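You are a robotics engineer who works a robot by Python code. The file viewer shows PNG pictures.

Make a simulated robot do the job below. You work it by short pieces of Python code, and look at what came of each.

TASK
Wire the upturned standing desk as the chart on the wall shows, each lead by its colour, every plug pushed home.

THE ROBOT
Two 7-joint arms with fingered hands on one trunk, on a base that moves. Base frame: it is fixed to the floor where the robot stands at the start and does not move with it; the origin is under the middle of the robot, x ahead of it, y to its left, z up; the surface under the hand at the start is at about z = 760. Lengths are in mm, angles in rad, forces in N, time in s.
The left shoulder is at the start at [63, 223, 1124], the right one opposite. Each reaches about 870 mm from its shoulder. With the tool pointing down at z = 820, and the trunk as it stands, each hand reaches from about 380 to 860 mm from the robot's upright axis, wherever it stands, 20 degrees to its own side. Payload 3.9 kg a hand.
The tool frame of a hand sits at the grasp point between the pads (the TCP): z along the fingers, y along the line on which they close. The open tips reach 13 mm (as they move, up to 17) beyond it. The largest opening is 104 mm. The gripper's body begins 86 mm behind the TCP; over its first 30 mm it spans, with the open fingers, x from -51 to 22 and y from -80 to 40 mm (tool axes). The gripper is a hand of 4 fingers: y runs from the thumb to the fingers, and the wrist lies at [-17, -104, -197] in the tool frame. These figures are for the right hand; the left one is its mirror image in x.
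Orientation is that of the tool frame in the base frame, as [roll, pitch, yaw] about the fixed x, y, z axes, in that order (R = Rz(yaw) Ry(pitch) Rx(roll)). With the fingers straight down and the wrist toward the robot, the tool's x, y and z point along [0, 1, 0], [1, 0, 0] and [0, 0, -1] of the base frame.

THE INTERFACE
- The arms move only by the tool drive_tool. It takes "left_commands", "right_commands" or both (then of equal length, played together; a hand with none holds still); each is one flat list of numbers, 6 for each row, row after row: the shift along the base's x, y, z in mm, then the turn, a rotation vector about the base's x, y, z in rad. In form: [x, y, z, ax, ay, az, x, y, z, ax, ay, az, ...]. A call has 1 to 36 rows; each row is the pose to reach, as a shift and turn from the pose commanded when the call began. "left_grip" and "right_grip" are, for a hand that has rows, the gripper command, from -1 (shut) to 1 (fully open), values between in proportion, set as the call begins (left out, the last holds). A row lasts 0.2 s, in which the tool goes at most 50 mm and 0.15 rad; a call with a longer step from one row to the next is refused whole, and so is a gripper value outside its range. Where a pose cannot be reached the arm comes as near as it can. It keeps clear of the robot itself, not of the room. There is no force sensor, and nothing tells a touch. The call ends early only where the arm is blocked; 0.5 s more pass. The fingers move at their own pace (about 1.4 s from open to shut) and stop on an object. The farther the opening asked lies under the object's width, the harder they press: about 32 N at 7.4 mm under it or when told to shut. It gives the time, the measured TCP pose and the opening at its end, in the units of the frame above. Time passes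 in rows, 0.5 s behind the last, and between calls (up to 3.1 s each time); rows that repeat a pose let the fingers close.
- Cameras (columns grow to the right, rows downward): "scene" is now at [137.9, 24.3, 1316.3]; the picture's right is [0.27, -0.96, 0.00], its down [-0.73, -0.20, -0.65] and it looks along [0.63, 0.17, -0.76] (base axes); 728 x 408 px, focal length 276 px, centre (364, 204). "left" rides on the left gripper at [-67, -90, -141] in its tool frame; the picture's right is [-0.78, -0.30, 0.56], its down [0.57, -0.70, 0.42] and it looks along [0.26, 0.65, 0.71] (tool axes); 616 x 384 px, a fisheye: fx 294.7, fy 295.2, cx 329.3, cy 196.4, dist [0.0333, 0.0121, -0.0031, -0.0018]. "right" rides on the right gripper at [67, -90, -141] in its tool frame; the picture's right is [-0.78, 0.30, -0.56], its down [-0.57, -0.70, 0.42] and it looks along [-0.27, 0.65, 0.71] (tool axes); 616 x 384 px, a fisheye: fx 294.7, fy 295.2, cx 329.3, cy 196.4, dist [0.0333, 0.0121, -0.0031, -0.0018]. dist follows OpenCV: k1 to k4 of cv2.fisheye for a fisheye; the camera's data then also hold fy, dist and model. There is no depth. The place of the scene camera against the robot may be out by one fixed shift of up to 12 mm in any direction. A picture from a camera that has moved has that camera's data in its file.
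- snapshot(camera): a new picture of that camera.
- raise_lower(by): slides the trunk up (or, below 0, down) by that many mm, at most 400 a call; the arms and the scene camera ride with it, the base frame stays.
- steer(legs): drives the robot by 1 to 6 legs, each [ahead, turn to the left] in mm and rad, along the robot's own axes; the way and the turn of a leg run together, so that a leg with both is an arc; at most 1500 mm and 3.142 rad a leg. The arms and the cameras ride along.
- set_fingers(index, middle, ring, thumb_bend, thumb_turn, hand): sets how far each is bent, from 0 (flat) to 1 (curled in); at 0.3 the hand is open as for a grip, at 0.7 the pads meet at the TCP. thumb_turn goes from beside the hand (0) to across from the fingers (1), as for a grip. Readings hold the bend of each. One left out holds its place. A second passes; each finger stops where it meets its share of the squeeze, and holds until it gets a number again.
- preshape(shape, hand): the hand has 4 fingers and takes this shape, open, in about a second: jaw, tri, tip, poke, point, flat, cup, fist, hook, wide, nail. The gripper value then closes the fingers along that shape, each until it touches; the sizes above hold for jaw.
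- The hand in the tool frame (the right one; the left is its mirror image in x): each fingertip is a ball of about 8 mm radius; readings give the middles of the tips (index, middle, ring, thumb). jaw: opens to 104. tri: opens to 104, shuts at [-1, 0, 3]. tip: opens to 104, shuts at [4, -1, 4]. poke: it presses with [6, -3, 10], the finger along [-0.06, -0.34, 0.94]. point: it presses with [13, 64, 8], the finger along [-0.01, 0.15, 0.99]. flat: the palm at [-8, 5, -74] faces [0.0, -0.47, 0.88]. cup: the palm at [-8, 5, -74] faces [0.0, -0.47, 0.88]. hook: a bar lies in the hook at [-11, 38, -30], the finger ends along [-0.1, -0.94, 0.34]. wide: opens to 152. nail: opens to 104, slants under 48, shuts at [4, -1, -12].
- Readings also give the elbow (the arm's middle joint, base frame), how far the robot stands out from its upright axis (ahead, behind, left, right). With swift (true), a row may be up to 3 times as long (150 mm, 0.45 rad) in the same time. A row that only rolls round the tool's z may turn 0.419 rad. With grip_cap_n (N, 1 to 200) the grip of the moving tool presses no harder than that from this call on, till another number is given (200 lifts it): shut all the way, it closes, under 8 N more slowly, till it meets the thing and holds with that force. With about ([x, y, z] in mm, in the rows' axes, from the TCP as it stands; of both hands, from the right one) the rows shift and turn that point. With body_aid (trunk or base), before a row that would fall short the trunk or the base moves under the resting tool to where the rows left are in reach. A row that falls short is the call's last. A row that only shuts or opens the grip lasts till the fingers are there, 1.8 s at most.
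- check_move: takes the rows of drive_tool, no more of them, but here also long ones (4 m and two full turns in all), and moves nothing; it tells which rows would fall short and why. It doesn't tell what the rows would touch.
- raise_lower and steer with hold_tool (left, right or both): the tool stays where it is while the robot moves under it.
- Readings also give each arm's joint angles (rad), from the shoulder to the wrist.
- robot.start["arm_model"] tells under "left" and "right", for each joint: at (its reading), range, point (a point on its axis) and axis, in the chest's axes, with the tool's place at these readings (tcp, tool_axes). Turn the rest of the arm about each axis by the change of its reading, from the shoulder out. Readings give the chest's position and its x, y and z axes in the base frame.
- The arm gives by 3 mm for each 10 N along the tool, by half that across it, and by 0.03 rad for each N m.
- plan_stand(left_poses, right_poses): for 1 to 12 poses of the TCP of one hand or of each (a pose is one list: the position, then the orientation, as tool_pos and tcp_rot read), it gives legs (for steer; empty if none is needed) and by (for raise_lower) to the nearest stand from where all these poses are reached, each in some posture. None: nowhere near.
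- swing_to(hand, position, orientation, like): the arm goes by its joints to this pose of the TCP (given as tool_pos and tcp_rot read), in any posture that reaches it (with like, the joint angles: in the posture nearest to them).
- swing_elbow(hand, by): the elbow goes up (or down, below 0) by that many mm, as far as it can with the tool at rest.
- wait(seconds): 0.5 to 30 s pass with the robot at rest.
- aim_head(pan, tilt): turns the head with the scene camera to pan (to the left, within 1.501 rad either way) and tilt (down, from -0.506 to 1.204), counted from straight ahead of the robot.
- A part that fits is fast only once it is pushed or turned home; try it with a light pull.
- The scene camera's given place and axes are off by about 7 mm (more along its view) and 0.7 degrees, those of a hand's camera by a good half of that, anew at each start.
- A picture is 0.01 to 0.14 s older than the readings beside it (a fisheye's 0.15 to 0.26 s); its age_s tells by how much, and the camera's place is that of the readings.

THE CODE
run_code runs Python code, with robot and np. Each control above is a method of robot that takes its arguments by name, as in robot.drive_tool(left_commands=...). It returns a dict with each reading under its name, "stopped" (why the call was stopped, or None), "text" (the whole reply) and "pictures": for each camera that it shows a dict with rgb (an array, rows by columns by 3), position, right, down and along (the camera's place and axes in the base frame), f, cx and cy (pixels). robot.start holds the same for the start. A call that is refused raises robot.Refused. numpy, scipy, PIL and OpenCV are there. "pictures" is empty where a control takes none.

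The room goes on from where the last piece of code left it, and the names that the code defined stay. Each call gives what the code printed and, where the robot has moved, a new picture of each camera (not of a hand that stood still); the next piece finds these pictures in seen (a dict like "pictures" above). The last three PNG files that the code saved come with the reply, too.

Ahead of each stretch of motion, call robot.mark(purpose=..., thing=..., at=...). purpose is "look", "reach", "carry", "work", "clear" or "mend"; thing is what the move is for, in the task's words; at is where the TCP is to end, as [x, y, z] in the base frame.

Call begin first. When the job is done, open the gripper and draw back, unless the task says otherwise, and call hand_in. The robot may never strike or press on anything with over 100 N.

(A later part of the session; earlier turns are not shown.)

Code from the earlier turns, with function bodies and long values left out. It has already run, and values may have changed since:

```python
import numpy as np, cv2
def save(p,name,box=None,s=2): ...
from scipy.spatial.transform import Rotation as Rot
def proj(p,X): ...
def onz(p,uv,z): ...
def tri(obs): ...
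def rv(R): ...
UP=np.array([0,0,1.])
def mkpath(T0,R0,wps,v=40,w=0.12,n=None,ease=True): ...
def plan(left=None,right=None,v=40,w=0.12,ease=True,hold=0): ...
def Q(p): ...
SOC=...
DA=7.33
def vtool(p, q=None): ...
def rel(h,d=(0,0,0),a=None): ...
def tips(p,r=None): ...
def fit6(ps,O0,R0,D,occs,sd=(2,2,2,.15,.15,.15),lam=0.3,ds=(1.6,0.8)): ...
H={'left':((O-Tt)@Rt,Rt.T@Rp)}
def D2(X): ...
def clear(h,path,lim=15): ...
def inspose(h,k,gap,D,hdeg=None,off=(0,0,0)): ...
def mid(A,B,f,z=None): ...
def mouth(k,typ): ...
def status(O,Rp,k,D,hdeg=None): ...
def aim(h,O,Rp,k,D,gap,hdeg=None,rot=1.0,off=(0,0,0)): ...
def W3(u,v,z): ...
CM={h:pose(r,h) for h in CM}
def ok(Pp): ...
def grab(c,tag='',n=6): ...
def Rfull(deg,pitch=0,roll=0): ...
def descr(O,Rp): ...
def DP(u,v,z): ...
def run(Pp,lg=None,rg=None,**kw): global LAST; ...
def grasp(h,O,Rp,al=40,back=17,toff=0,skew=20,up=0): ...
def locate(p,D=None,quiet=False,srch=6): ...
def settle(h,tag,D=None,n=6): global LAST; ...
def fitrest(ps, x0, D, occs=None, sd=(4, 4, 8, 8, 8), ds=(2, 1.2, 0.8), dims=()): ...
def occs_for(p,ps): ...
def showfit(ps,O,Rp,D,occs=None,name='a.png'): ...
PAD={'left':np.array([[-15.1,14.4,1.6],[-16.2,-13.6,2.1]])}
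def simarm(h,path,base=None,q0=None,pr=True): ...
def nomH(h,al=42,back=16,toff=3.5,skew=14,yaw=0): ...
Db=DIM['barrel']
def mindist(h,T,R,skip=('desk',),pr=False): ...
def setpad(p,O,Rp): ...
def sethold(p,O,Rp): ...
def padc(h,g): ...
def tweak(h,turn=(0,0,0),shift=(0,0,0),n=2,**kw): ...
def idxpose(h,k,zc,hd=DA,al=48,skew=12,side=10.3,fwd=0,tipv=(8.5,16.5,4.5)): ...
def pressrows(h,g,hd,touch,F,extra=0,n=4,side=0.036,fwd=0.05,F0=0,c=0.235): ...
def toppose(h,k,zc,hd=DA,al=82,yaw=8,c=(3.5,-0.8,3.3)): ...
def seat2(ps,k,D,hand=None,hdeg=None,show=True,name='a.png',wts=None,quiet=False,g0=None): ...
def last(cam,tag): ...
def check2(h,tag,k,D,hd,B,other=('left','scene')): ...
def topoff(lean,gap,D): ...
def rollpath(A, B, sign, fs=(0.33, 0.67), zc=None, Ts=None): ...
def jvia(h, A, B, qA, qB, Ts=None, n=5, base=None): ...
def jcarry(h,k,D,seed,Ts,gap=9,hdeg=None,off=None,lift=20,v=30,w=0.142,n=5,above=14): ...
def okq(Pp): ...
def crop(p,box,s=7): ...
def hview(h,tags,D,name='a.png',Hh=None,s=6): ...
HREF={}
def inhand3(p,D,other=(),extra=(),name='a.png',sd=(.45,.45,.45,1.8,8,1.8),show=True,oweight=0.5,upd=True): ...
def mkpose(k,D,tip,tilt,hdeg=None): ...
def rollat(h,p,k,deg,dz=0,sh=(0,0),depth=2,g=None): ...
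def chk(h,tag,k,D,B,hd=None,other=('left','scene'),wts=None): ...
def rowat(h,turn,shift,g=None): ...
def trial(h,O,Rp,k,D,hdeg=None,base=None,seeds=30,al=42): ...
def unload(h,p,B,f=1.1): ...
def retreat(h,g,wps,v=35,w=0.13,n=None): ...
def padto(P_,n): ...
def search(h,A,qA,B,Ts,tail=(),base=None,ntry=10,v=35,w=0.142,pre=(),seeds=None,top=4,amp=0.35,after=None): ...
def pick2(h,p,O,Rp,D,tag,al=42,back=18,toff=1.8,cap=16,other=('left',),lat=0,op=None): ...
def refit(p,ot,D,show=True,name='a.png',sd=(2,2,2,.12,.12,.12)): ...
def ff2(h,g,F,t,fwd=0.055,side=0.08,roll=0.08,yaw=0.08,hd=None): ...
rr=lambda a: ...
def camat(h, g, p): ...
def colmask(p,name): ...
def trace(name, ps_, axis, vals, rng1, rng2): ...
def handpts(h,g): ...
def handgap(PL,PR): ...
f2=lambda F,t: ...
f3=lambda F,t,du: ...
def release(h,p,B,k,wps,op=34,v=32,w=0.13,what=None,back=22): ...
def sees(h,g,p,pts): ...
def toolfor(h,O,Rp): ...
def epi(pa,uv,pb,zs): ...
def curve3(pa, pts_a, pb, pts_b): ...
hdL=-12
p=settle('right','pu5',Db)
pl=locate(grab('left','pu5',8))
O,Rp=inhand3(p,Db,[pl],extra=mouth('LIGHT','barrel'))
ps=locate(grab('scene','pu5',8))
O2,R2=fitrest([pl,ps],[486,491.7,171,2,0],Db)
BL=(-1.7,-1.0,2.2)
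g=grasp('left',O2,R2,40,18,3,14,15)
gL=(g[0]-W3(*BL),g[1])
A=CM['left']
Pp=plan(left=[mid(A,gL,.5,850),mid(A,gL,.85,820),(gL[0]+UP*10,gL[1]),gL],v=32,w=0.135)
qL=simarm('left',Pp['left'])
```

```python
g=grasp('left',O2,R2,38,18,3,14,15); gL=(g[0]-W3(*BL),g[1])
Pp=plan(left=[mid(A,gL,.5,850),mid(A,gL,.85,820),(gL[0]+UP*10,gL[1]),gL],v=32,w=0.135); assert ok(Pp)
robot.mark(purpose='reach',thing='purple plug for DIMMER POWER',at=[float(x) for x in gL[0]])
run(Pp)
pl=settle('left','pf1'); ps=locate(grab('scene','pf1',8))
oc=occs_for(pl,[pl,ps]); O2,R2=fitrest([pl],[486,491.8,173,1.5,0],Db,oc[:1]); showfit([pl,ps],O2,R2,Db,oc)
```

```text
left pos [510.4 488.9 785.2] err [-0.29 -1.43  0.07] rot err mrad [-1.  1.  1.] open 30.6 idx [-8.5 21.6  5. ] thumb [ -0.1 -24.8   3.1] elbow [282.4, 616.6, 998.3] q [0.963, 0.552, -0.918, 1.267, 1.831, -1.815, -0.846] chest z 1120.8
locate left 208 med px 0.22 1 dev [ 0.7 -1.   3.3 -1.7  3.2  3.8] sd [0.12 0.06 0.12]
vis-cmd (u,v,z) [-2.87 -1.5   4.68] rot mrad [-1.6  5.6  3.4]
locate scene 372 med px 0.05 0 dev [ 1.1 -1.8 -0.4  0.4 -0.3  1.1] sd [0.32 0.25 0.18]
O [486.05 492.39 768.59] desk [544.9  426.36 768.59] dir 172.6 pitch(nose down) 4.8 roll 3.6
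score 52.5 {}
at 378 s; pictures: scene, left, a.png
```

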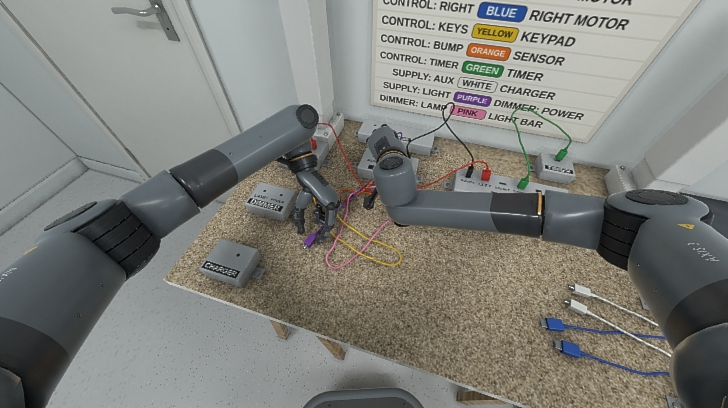

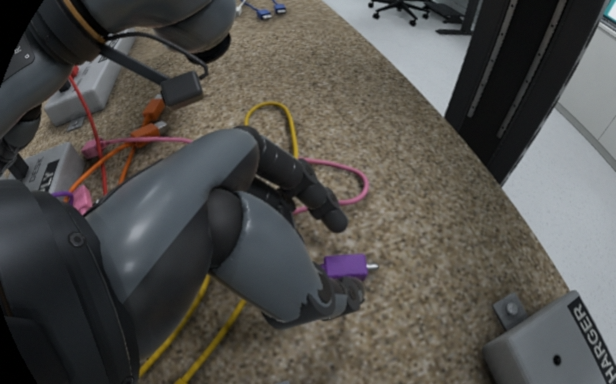

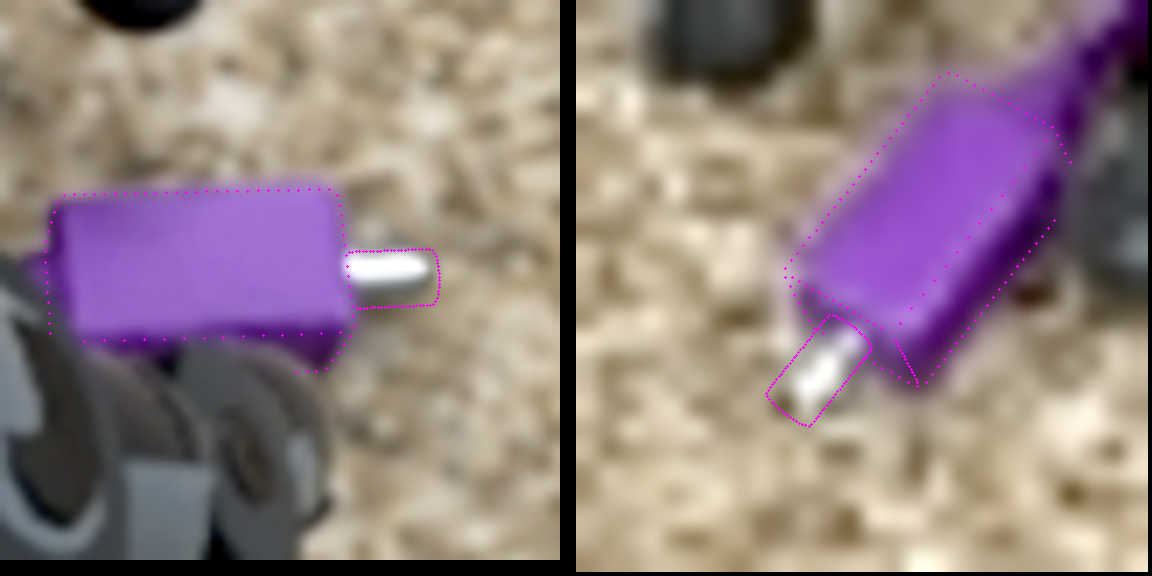

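```python
R2=Rfull(172.8,3,0)
pl,OL,RL=pick2('left',pl,O2,R2,Db,'pf2',al=38,back=18,toff=2.6,other=('scene',))
```

```text
shift [  1.16   0.95 -17.04] turn [ 0.57 -1.9  -0.53]
left pos [511.1 491.  770.8] err [-0.63 -0.42  2.71] rot err mrad [-3.  9.  1.] open 31.2 idx [-9.3 21.8  3.6] thumb [ -0.1 -24.8   3.1] elbow [284.4, 615.7, 994.6] q [0.951, 0.545, -0.929, 1.262, 1.798, -1.789, -0.883] chest z 1120.2
left pos [513.  491.5 770.1] err [1.27 0.08 2.01] rot err mrad [4. 6. 1.] open 10.0 idx [-7.7 12.5  4.6] thumb [ -1.1 -17.9   3. ] elbow [285.9, 614.4, 997.2] q [0.953, 0.545, -0.93, 1.264, 1.792, -1.787, -0.88] chest z 1120.1
left pos [510.6 492.4 770.3] err [-1.13  0.98  2.21] rot err mrad [5. 5. 4.] open 12.5 idx [-8.1  9.2  3.5] thumb [  0.3 -17.    3.3] elbow [282.6, 614.6, 999.0] q [0.951, 0.546, -0.93, 1.265, 1.792, -1.789, -0.878] chest z 1120.1
locate left 212 med px 0.21 {'CHG': [0.5, 0.3]} dev [-1.3 -0.6 -0.1 -0.  -1.2 -0.9] sd [0.1  0.06 0.1 ]
vis-cmd (u,v,z) [-2.59 -0.09  4.2 ] rot mrad [6.2 5.4 2.5]
O [486.38 496.58 768.91] desk [545.76 430.47 768.91] dir 170.1 pitch(nose down) 4.7 roll -0.0
PAD [[-17.77  12.84   2.5 ]
 [-17.5  -14.64   1.17]]
at 381 s; pictures: scene, left, a.png
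```

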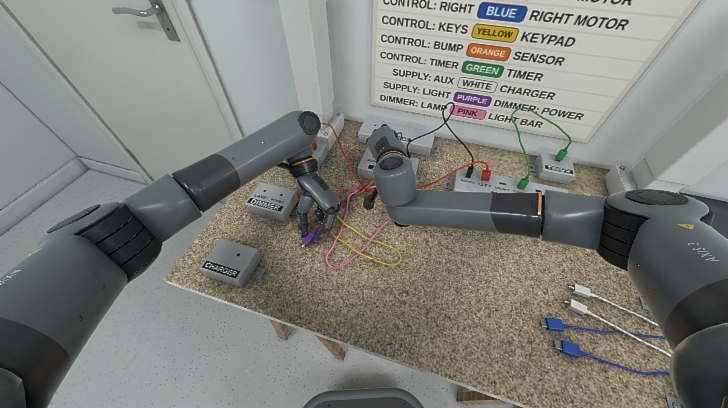

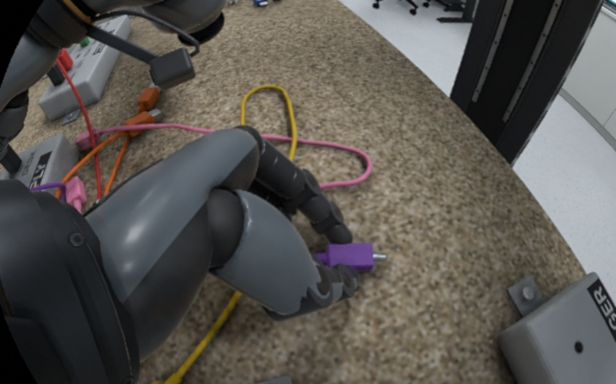

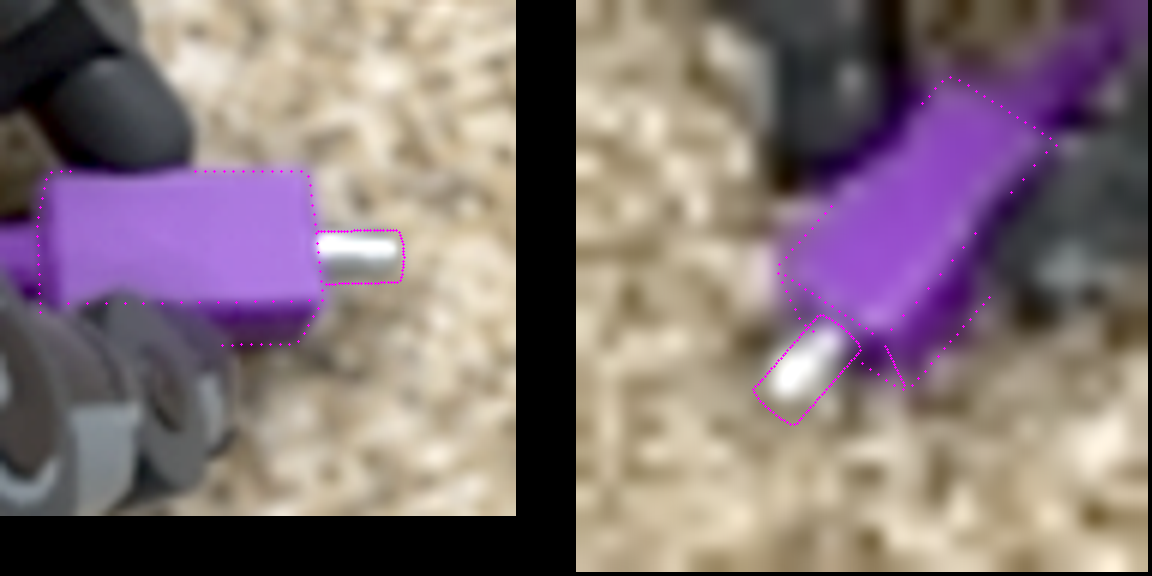

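```python
hdD=0
tD=inspose('left','DPOW',9,Db,hdD); A=CM['left']
robot.mark(purpose='carry',thing='purple plug to DIMMER POWER',at=[float(x) for x in tD[0]])
m1=mid(A,tD,.22); m1=(DP(565,450,825),m1[1]); m2=mid(A,tD,.6); m2=(DP(585,495,862),m2[1])
Pp=plan(left=[rel('left',(0,0,14)),m1,m2],v=22,w=0.12); q=simarm('left',Pp['left']); clear('left',Pp['left']); print(len(Pp['left']),handgap(Pp['left'],[CM['right']]*len(Pp['left'])))
simarm('left',mkpath(*m2,[tD],20,.1),q0=q)
assert ok(Pp); run(Pp)
pl=settle('left','pf3',Db); p=locate(grab('right','pf3',8),Db); ps=locate(grab('scene','pf3',8))
OL,RL=refit(pl,[ps],Db); save(p,'b.png',s=2.5); save(pl,'c.png',s=2.5)
```

```text
left fail [] margin 0.21 worst (86, 'fore', 'DIMMER', 0) end q [ 0.51  1.07 -0.45  1.97  1.79 -1.25 -1.23] elbow [ 107.  689. 1011.]
clear left []
10 42
left fail [] margin 0.53 worst (99, 'fore', 'CHG', 7) end q [ 0.2   0.91 -0.23  1.89  1.87 -0.93 -1.87] elbow [ 62. 650. 949.]
left pos [516.2 564.2 862.8] err [-0.87 -1.39  0.8 ] rot err mrad [ 1.  0. -2.] open 12.6 idx [-8.2 10.4  3.9] thumb [ -0.5 -15.8   1.6] elbow [110.7, 690.3, 1009.5] q [0.513, 1.075, -0.45, 1.979, 1.799, -1.25, -1.223] chest z 1118.3
locate left 194 med px 0.12 {'DPOW': [-0.2, 0.2], 'CHG': [0.1, 0.2]} dev [-0.5 -1.3  0.5  1.5 -0.  -0.4] sd [0.09 0.07 0.12]
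vis-cmd (u,v,z) [-1.84 -1.8   2.39] rot mrad [ 1.5  2.3 -2.4]
locate right 20 med px 0.12 {'AUX': [-0.1, 0.0]} dev [ 0.2 -0.6 -1.7  1.2 -1.9 -0.9] sd [0.11 0.1  0.17]
locate scene 402 med px 0.05 0 dev [ 1.2 -1.8 -0.4  0.4 -0.2  1.1] sd [0.31 0.24 0.18]
[52.6, 52.6, 52.7, 51.6, 52.9, 51.2]
moved [-0.02  0.11  1.06] [ 0.14 -4.26  3.29]
PAD [[-16.93  13.9    0.96]
 [-19.   -13.41   1.85]]
at 390 s; pictures: scene, left, a.png, b.png, c.png
```

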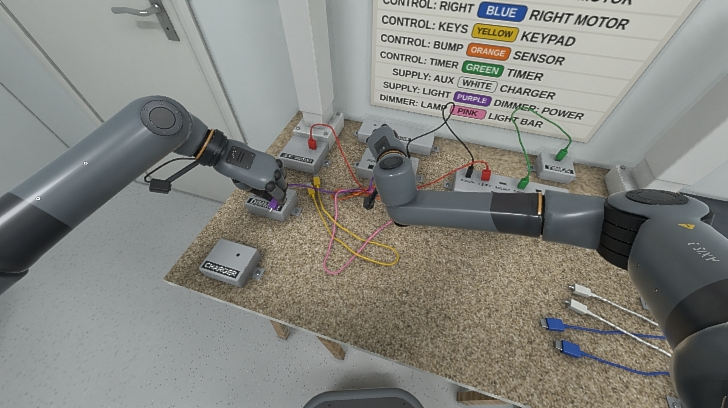

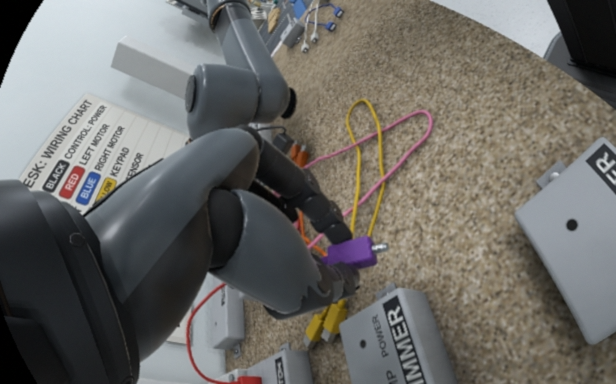

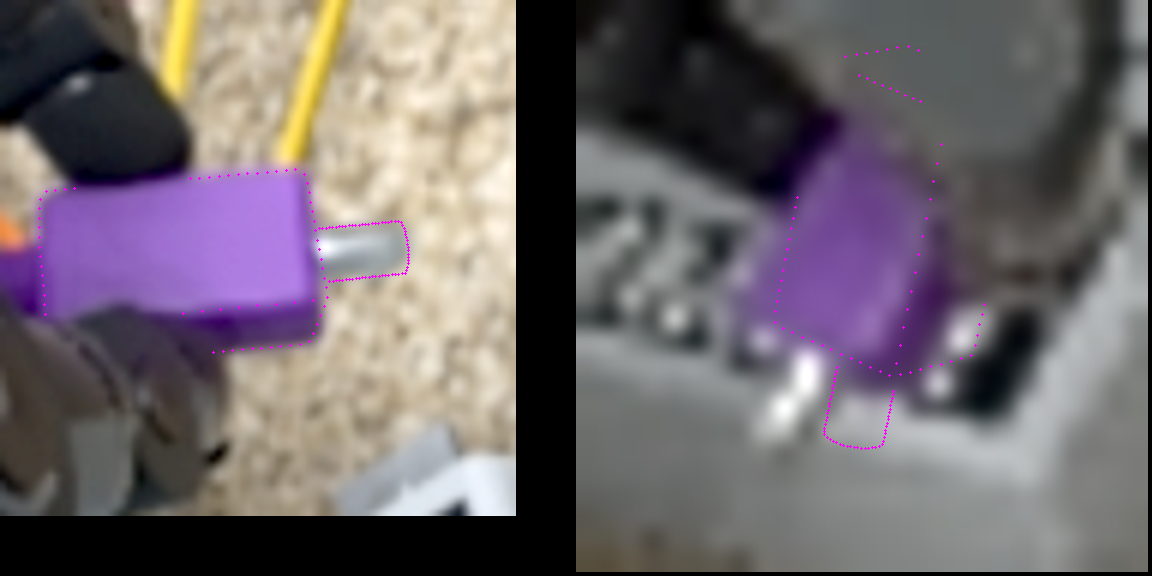

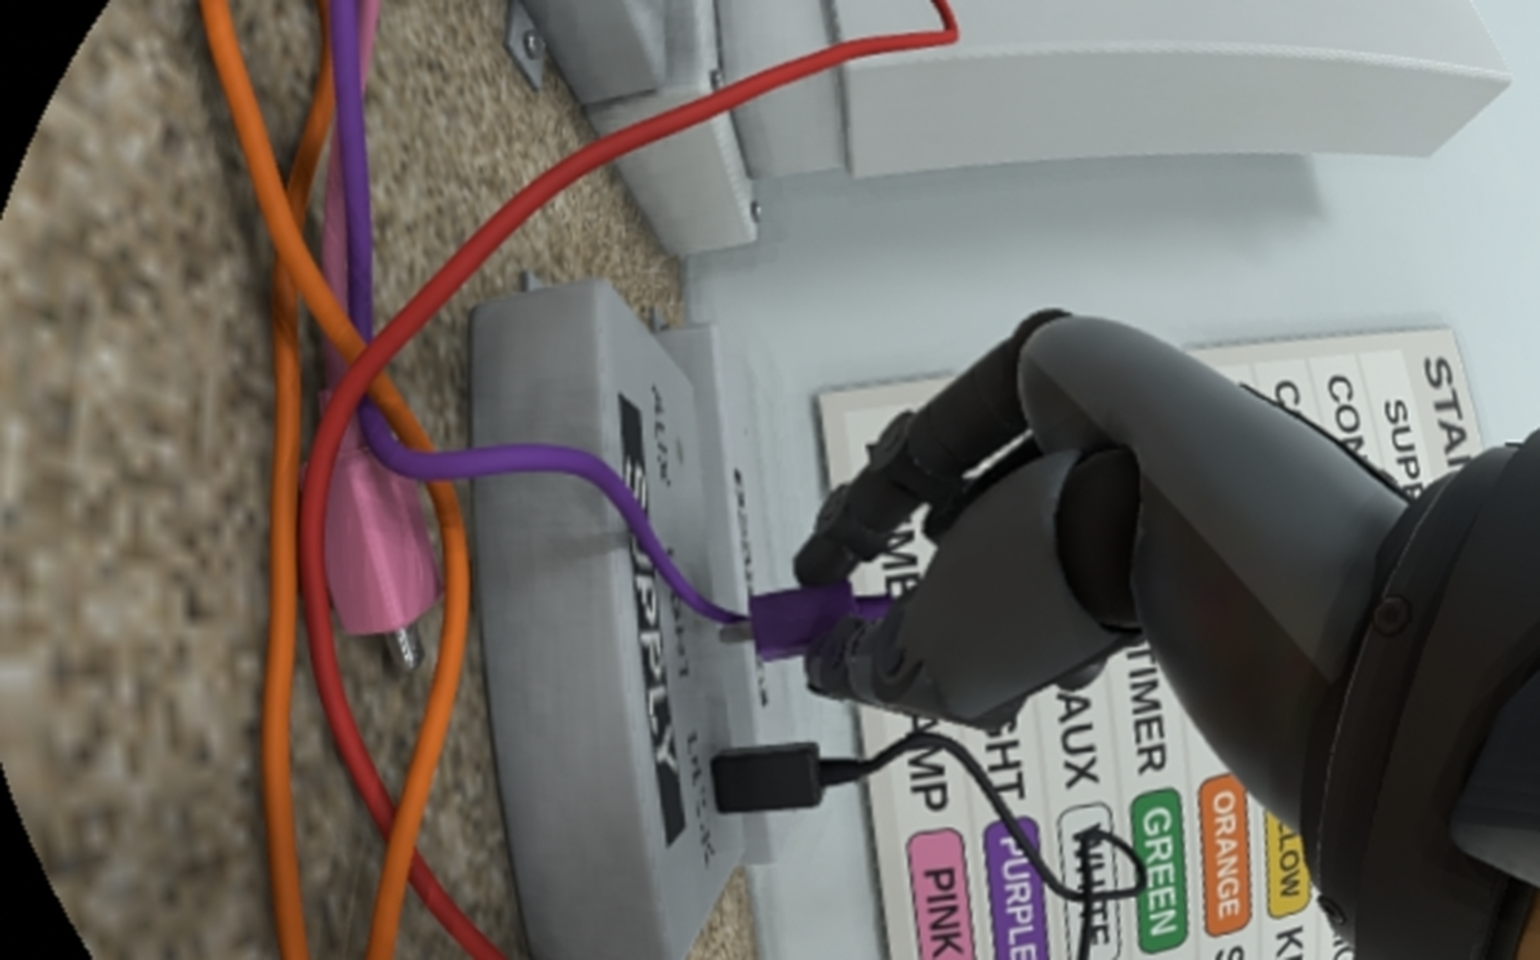

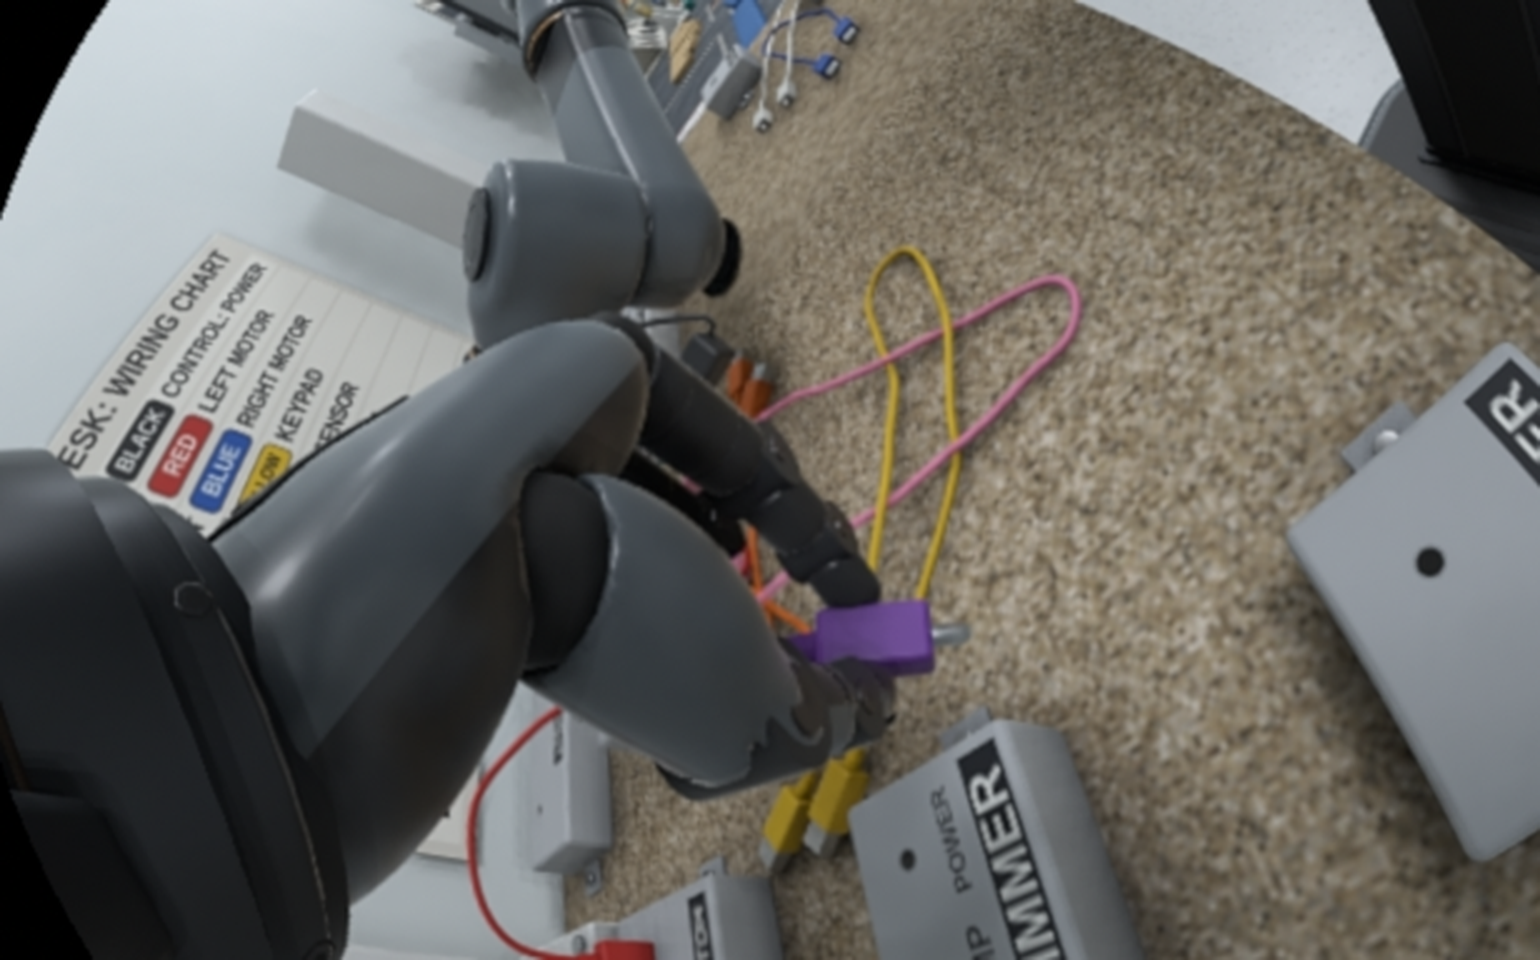

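```python
def refit2(p,ot,D,pitches=(-30,-20,-10,0,10,20),show=True,name='a.png',sd=(1.5,1.5,1.5,.08,.3,.1)):
    h=p['cam']; T,R=vtool(p); ps_=[p]+list(ot); oc=occs_for(p,ps_); O0=T+R@HREF[h][0]; R0=R@HREF[h][1]; pv=PAD[h].mean(0); best=[]
    for a in pitches:
        R1=R0@Rot.from_rotvec(np.radians([0,a,0])).as_matrix(); O,Rp,sc=fit6(ps_,O0+R0@pv-R1@pv,R1,D,oc,sd,ds=(2.2,1.3,.8)); best.append((sc,O,Rp))
    print([(round(float(b[0]),1),np.degrees(rv(R0.T@b[2])).round(0).tolist()) for b in best]); sc,O,Rp=max(best,key=lambda b:b[0]); print('moved',(O+Rp@pv-O0-R0@pv)@R0,np.degrees(rv(R0.T@Rp)))
    if show: showfit(ps_,O,Rp,D,oc,name)
    sethold(p,O,Rp); setpad(p,O,Rp); HREF[h]=H[h]; descr(O,Rp); return O,Rp
OL,RL=refit2(pl,[ps],Db); save(ps,'b.png',(240,150,400,240),9)
```

```text
[(51.3, [-1.0, -17.0, -6.0]), (53.8, [-1.0, -17.0, -7.0]), (53.8, [-0.0, -17.0, -6.0]), (53.2, [-0.0, 1.0, 1.0]), (52.3, [-0.0, 3.0, 1.0]), (49.3, [1.0, 23.0, 1.0])]
moved [ 0.2   0.19 -0.52] [ -1.27 -17.1   -6.53]
PAD [[-18.62  13.72   1.75]
 [-17.35 -13.65   2.15]]
O [498.07 567.63 848.62] desk [566.42 499.44 848.62] dir 170.8 pitch(nose down) 34.3 roll -5.4
at 390 s; pictures: a.png, b.png
```

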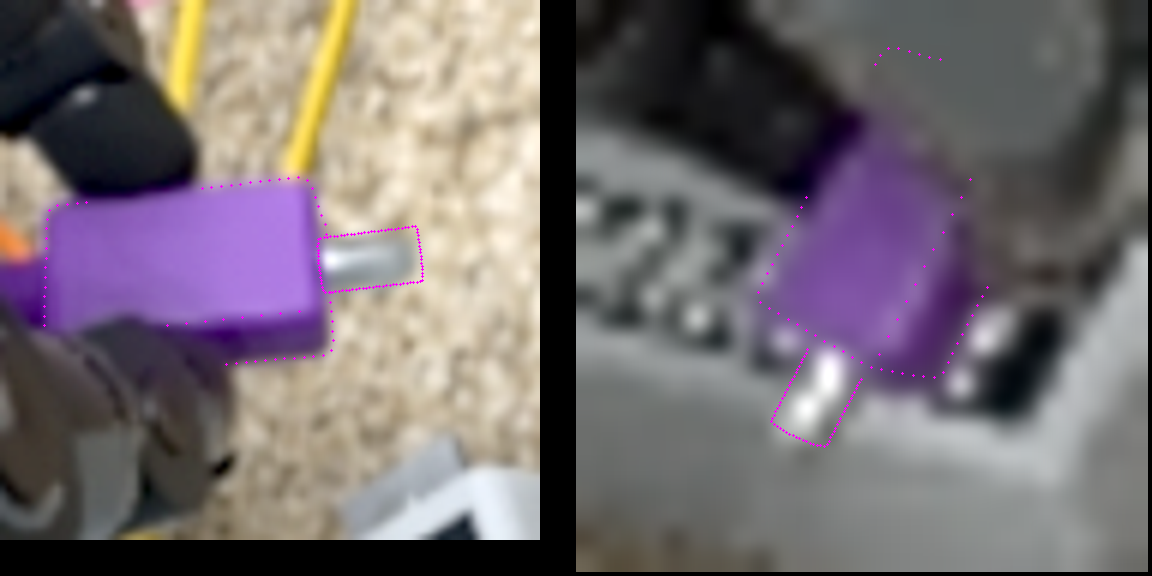

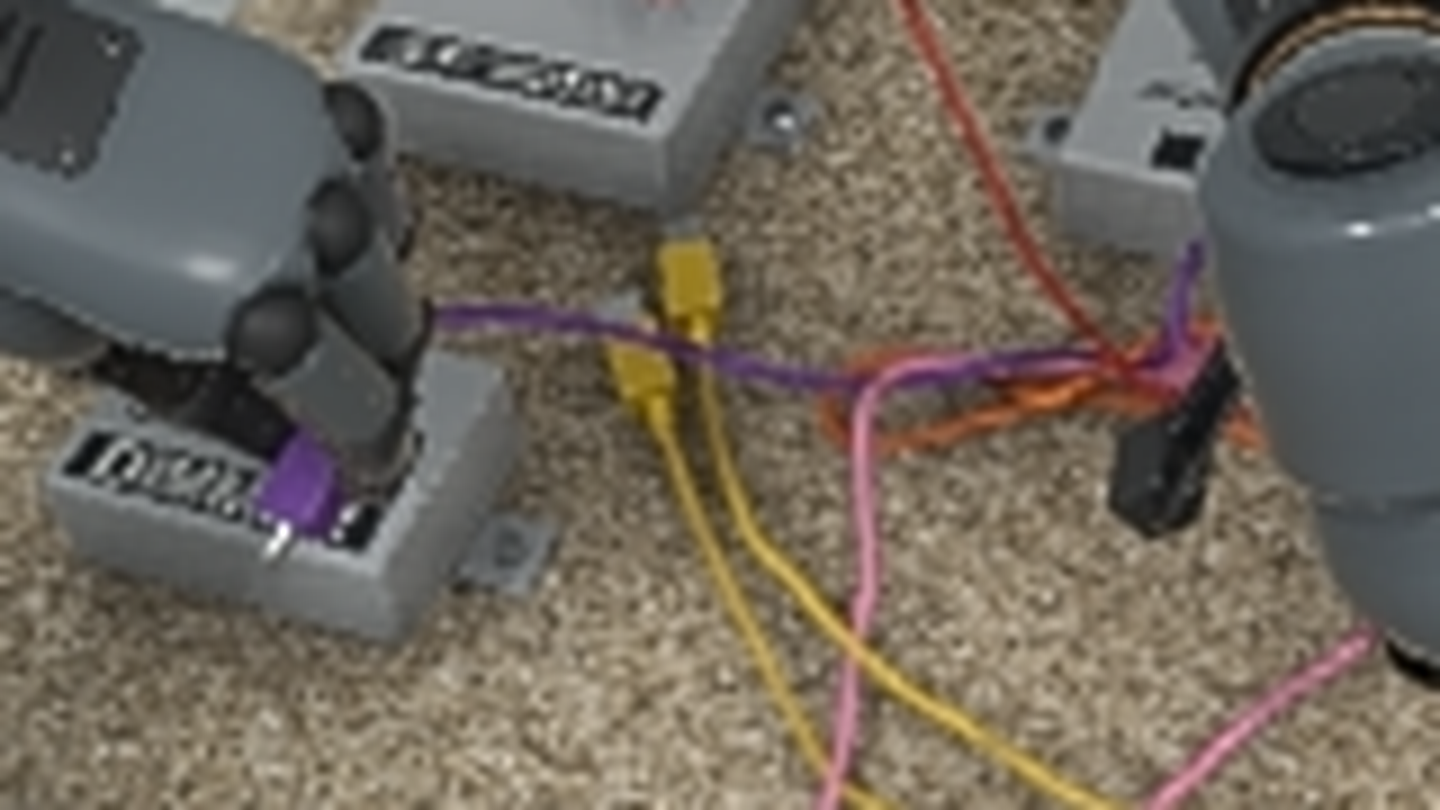

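```python
hdD=-8
Hc=H['left']; H['left']=nomH('left',40); t0=inspose('left','DPOW',9,Db,hdD); H['left']=Hc
g=(t0[0]+W3(14,-22,10),t0[1]); Op=g[0]+g[1]@Hc[0]; descr(Op,g[1]@Hc[1]); print(mindist('left',*g))
Pp=plan(left=[mid(CM['left'],g,.6,862),g],v=22,w=0.12); simarm('left',Pp['left']); clear('left',Pp['left']); assert ok(Pp); run(Pp)
pl=settle('left','pf4',Db); p=locate(grab('right','pf4',8),Db); ps=locate(grab('scene','pf4',8))
OL,RL=refit2(pl,[ps],Db); save(p,'b.png',s=2.5); save(pl,'c.png',s=2.5)
```

```text
O [572.88 591.17 825.6 ] desk [643.63 513.25 825.6 ] dir 156.4 pitch(nose down) 67.6 roll -15.9
(40.7, 'thIP', 'DIMMER')
left fail [] margin 0.54 worst (108, 'fore', 'CHG', 6) end q [ 0.33  0.89 -0.28  1.82  1.9  -1.05 -1.94] elbow [ 94. 657. 951.]
clear left []
left pos [577.1 586.7 849.6] err [-1.02 -0.29  1.13] rot err mrad [-1.  1.  5.] open 12.9 idx [-8.2 10.4  3.9] thumb [ -0.6 -16.1   3.1] elbow [92.9, 656.1, 952.4] q [0.325, 0.888, -0.281, 1.826, 1.899, -1.049, -1.937] chest z 1120.3
locate left 70 med px 0.16 {'DPOW': [-0.0, 0.1], 'DLAMP': [-0.1, -0.1]} dev [-0.  -1.9  0.9  0.3 -1.1  0.3] sd [0.1  0.1  0.11]
vis-cmd (u,v,z) [-1.9  -1.72  3.36] rot mrad [-1.5  2.6  4.9]
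locate right 19 med px 0.1 {'AUX': [-0.1, -0.0]} dev [ 0.1 -0.6 -1.7  1.3 -2.1 -1.2] sd [0.11 0.1  0.18]
locate scene 399 med px 0.06 0 dev [ 1.1 -1.8 -0.4  0.5 -0.3  1.1] sd [0.32 0.24 0.18]
[(35.8, [4.0, -33.0, -3.0]), (37.8, [0.0, -21.0, -4.0]), (42.2, [2.0, -1.0, 3.0]), (43.6, [2.0, 3.0, 4.0]), (42.9, [3.0, 9.0, -1.0]), (41.4, [3.0, 10.0, 3.0])]
moved [0.2  1.18 0.42] [1.97 3.47 4.18]
PAD [[-17.86  12.54   0.88]
 [-17.92 -15.04   0.9 ]]
O [571.35 586.56 828.45] desk [641.51 508.87 828.45] dir 167.2 pitch(nose down) 71.7 roll -4.0
at 392 s; pictures: scene, left, a.png, b.png, c.png
```

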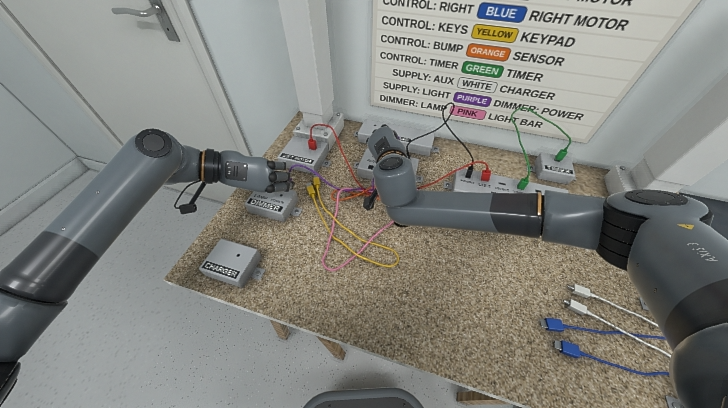

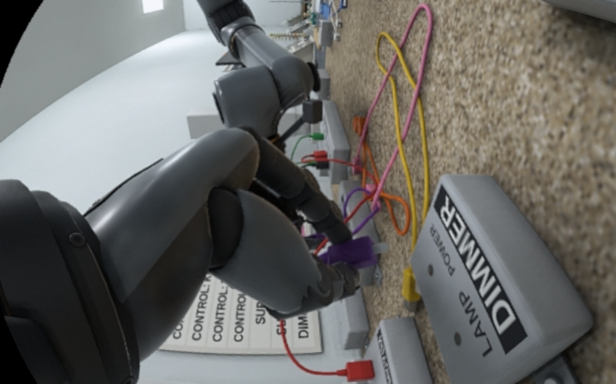

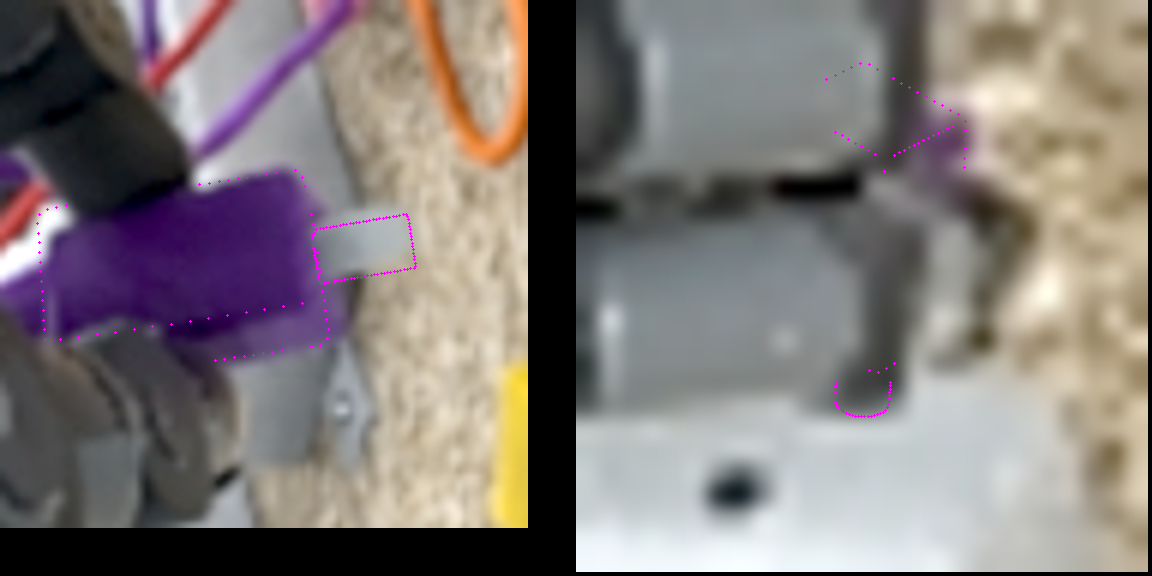

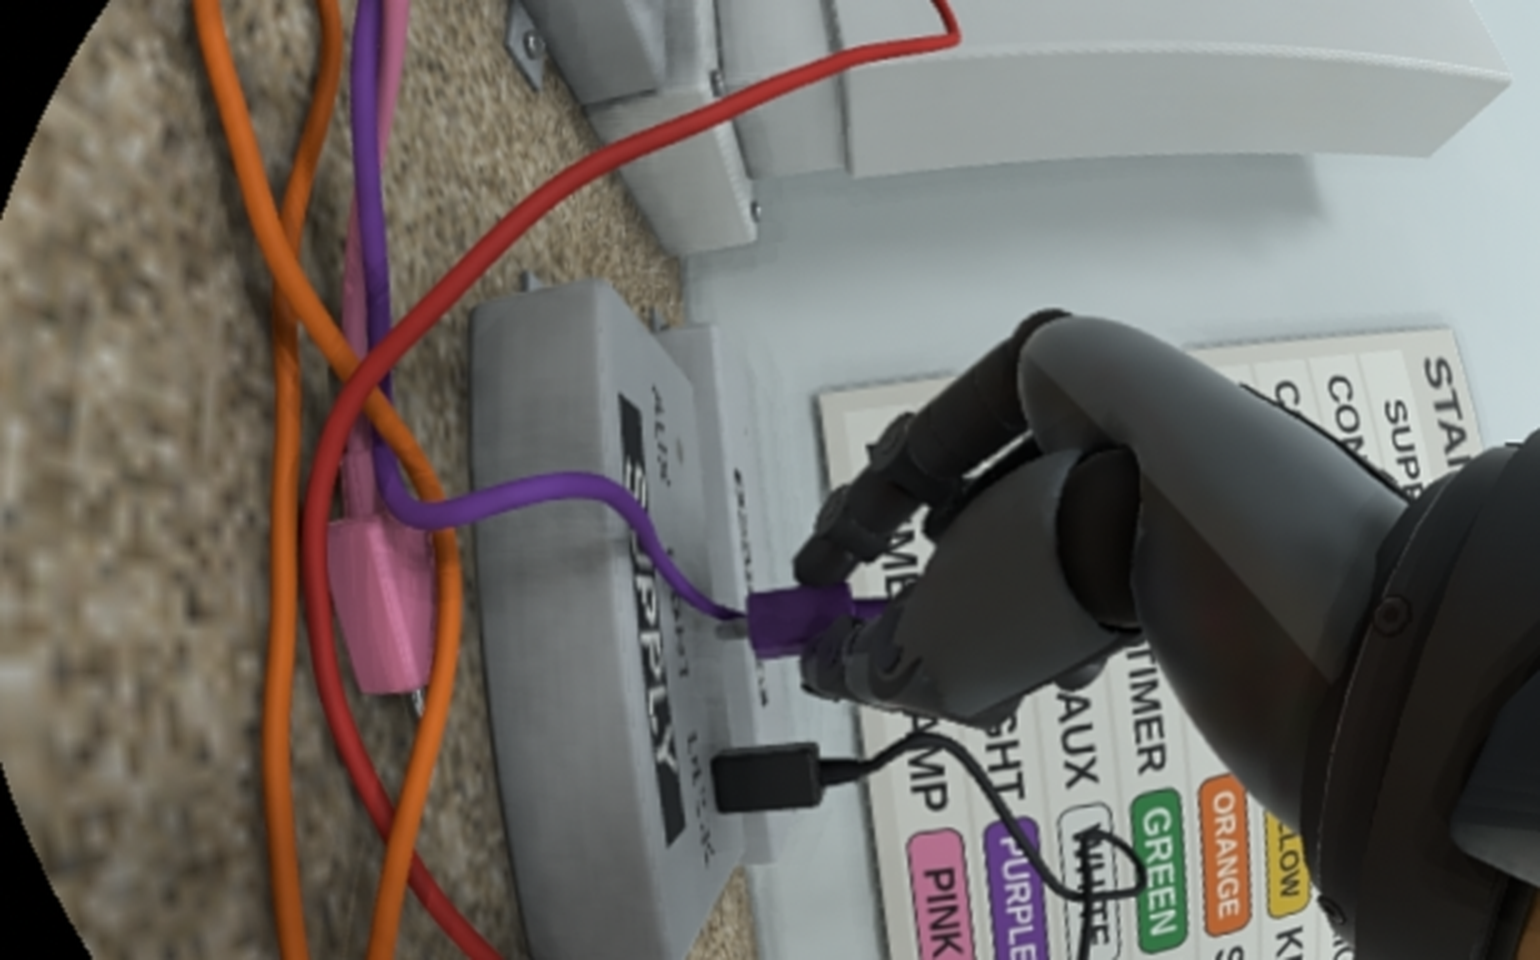

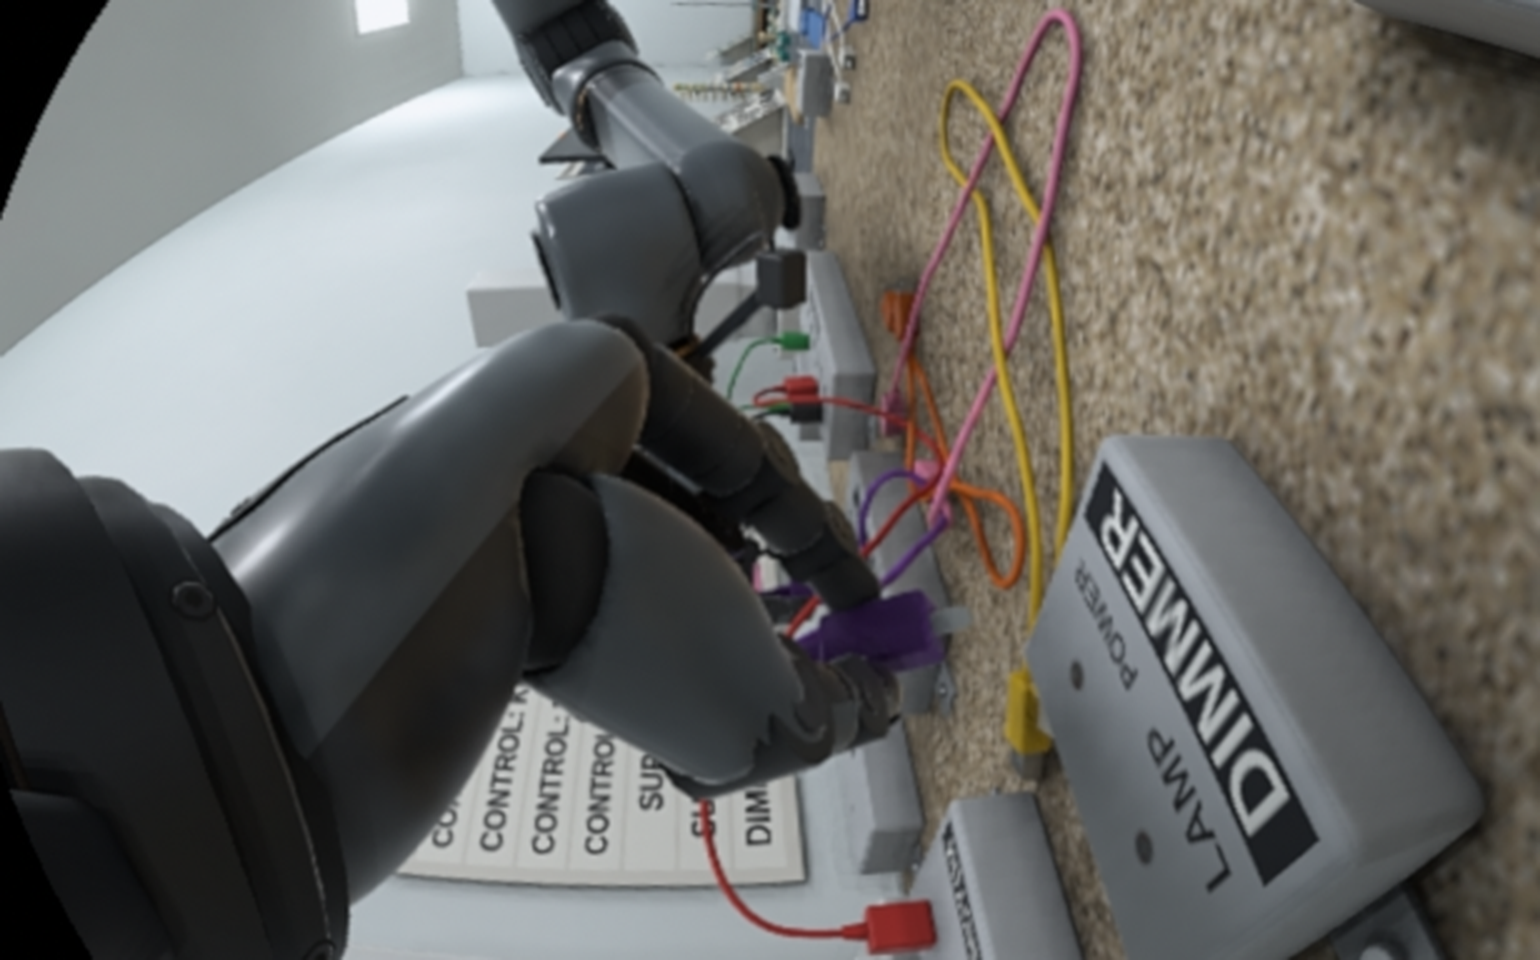

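```python
save(pl,'b.png',(295,205,405,300),11)
T,R=vtool(pl); oc=occs_for(pl,[pl]); O0=T+R@HREF['left'][0]; R0=R@HREF['left'][1]; pv=PAD['left'].mean(0); res=[]
for a in (-45,-35,-25,-15,-5,5,15,25,35):
  for y in (-6,6):
    R1=R0@Rot.from_rotvec(np.radians([0,a,0])).as_matrix()@Rot.from_rotvec(np.radians([0,0,y])).as_matrix(); O_,Rp_,sc=fit6([pl],O0+R0@pv-R1@pv,R1,Db,oc,(1.5,1.5,1.5,.1,.2,.1),ds=(2.2,1.3,.8)); res.append((sc,O_,Rp_))
res.sort(key=lambda r:-r[0])
for r in res[:8]: print(round(r[0],1),np.degrees(rv(R0.T@r[2])).round(0),[((t-r[1])@r[2]).round(1) for t in tips(pl,pl['r'])[::3]])
showfit([pl],res[0][1],res[0][2],Db,oc); descr(*res[0][1:])
```

```text
45.6 [ 4. -7.  4.] [array([-17.3,  12.8,   3.6]), array([-19. , -14.6,   5.6])]
44.1 [ 3. 13. 12.] [array([-15.6,  14.2,   0.2]), array([-21.6, -12.7,   1. ])]
43.2 [  4. -18.  -1.] [array([-19.7,  14.3,  -0. ]), array([-19. , -13.2,   1.9])]
42.4 [ 1. -5. -2.] [array([-18.8,  12.9,   0.1]), array([-18. , -14.7,   0.4])]
42.0 [ 1. -9. -3.] [array([-19.5,  13.1,  -0.6]), array([-18. , -14.4,  -0.1])]
41.4 [0. 2. 1.] [array([-17.5,  12.6,   0.5]), array([-18. , -14.9,   0.7])]
41.3 [ 2. 24.  8.] [array([-14.6,  12.3,   0.3]), array([-18.7, -14.9,   0.3])]
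41.0 [ 6. 46.  3.] [array([-16. ,  12.2,  -3.3]), array([-18.4, -15.2,  -1.5])]
O [572.3  585.36 827.47] desk [642.31 507.56 827.47] dir 176.4 pitch(nose down) 64.5 roll 8.4
at 392 s; pictures: b.png, a.png
```

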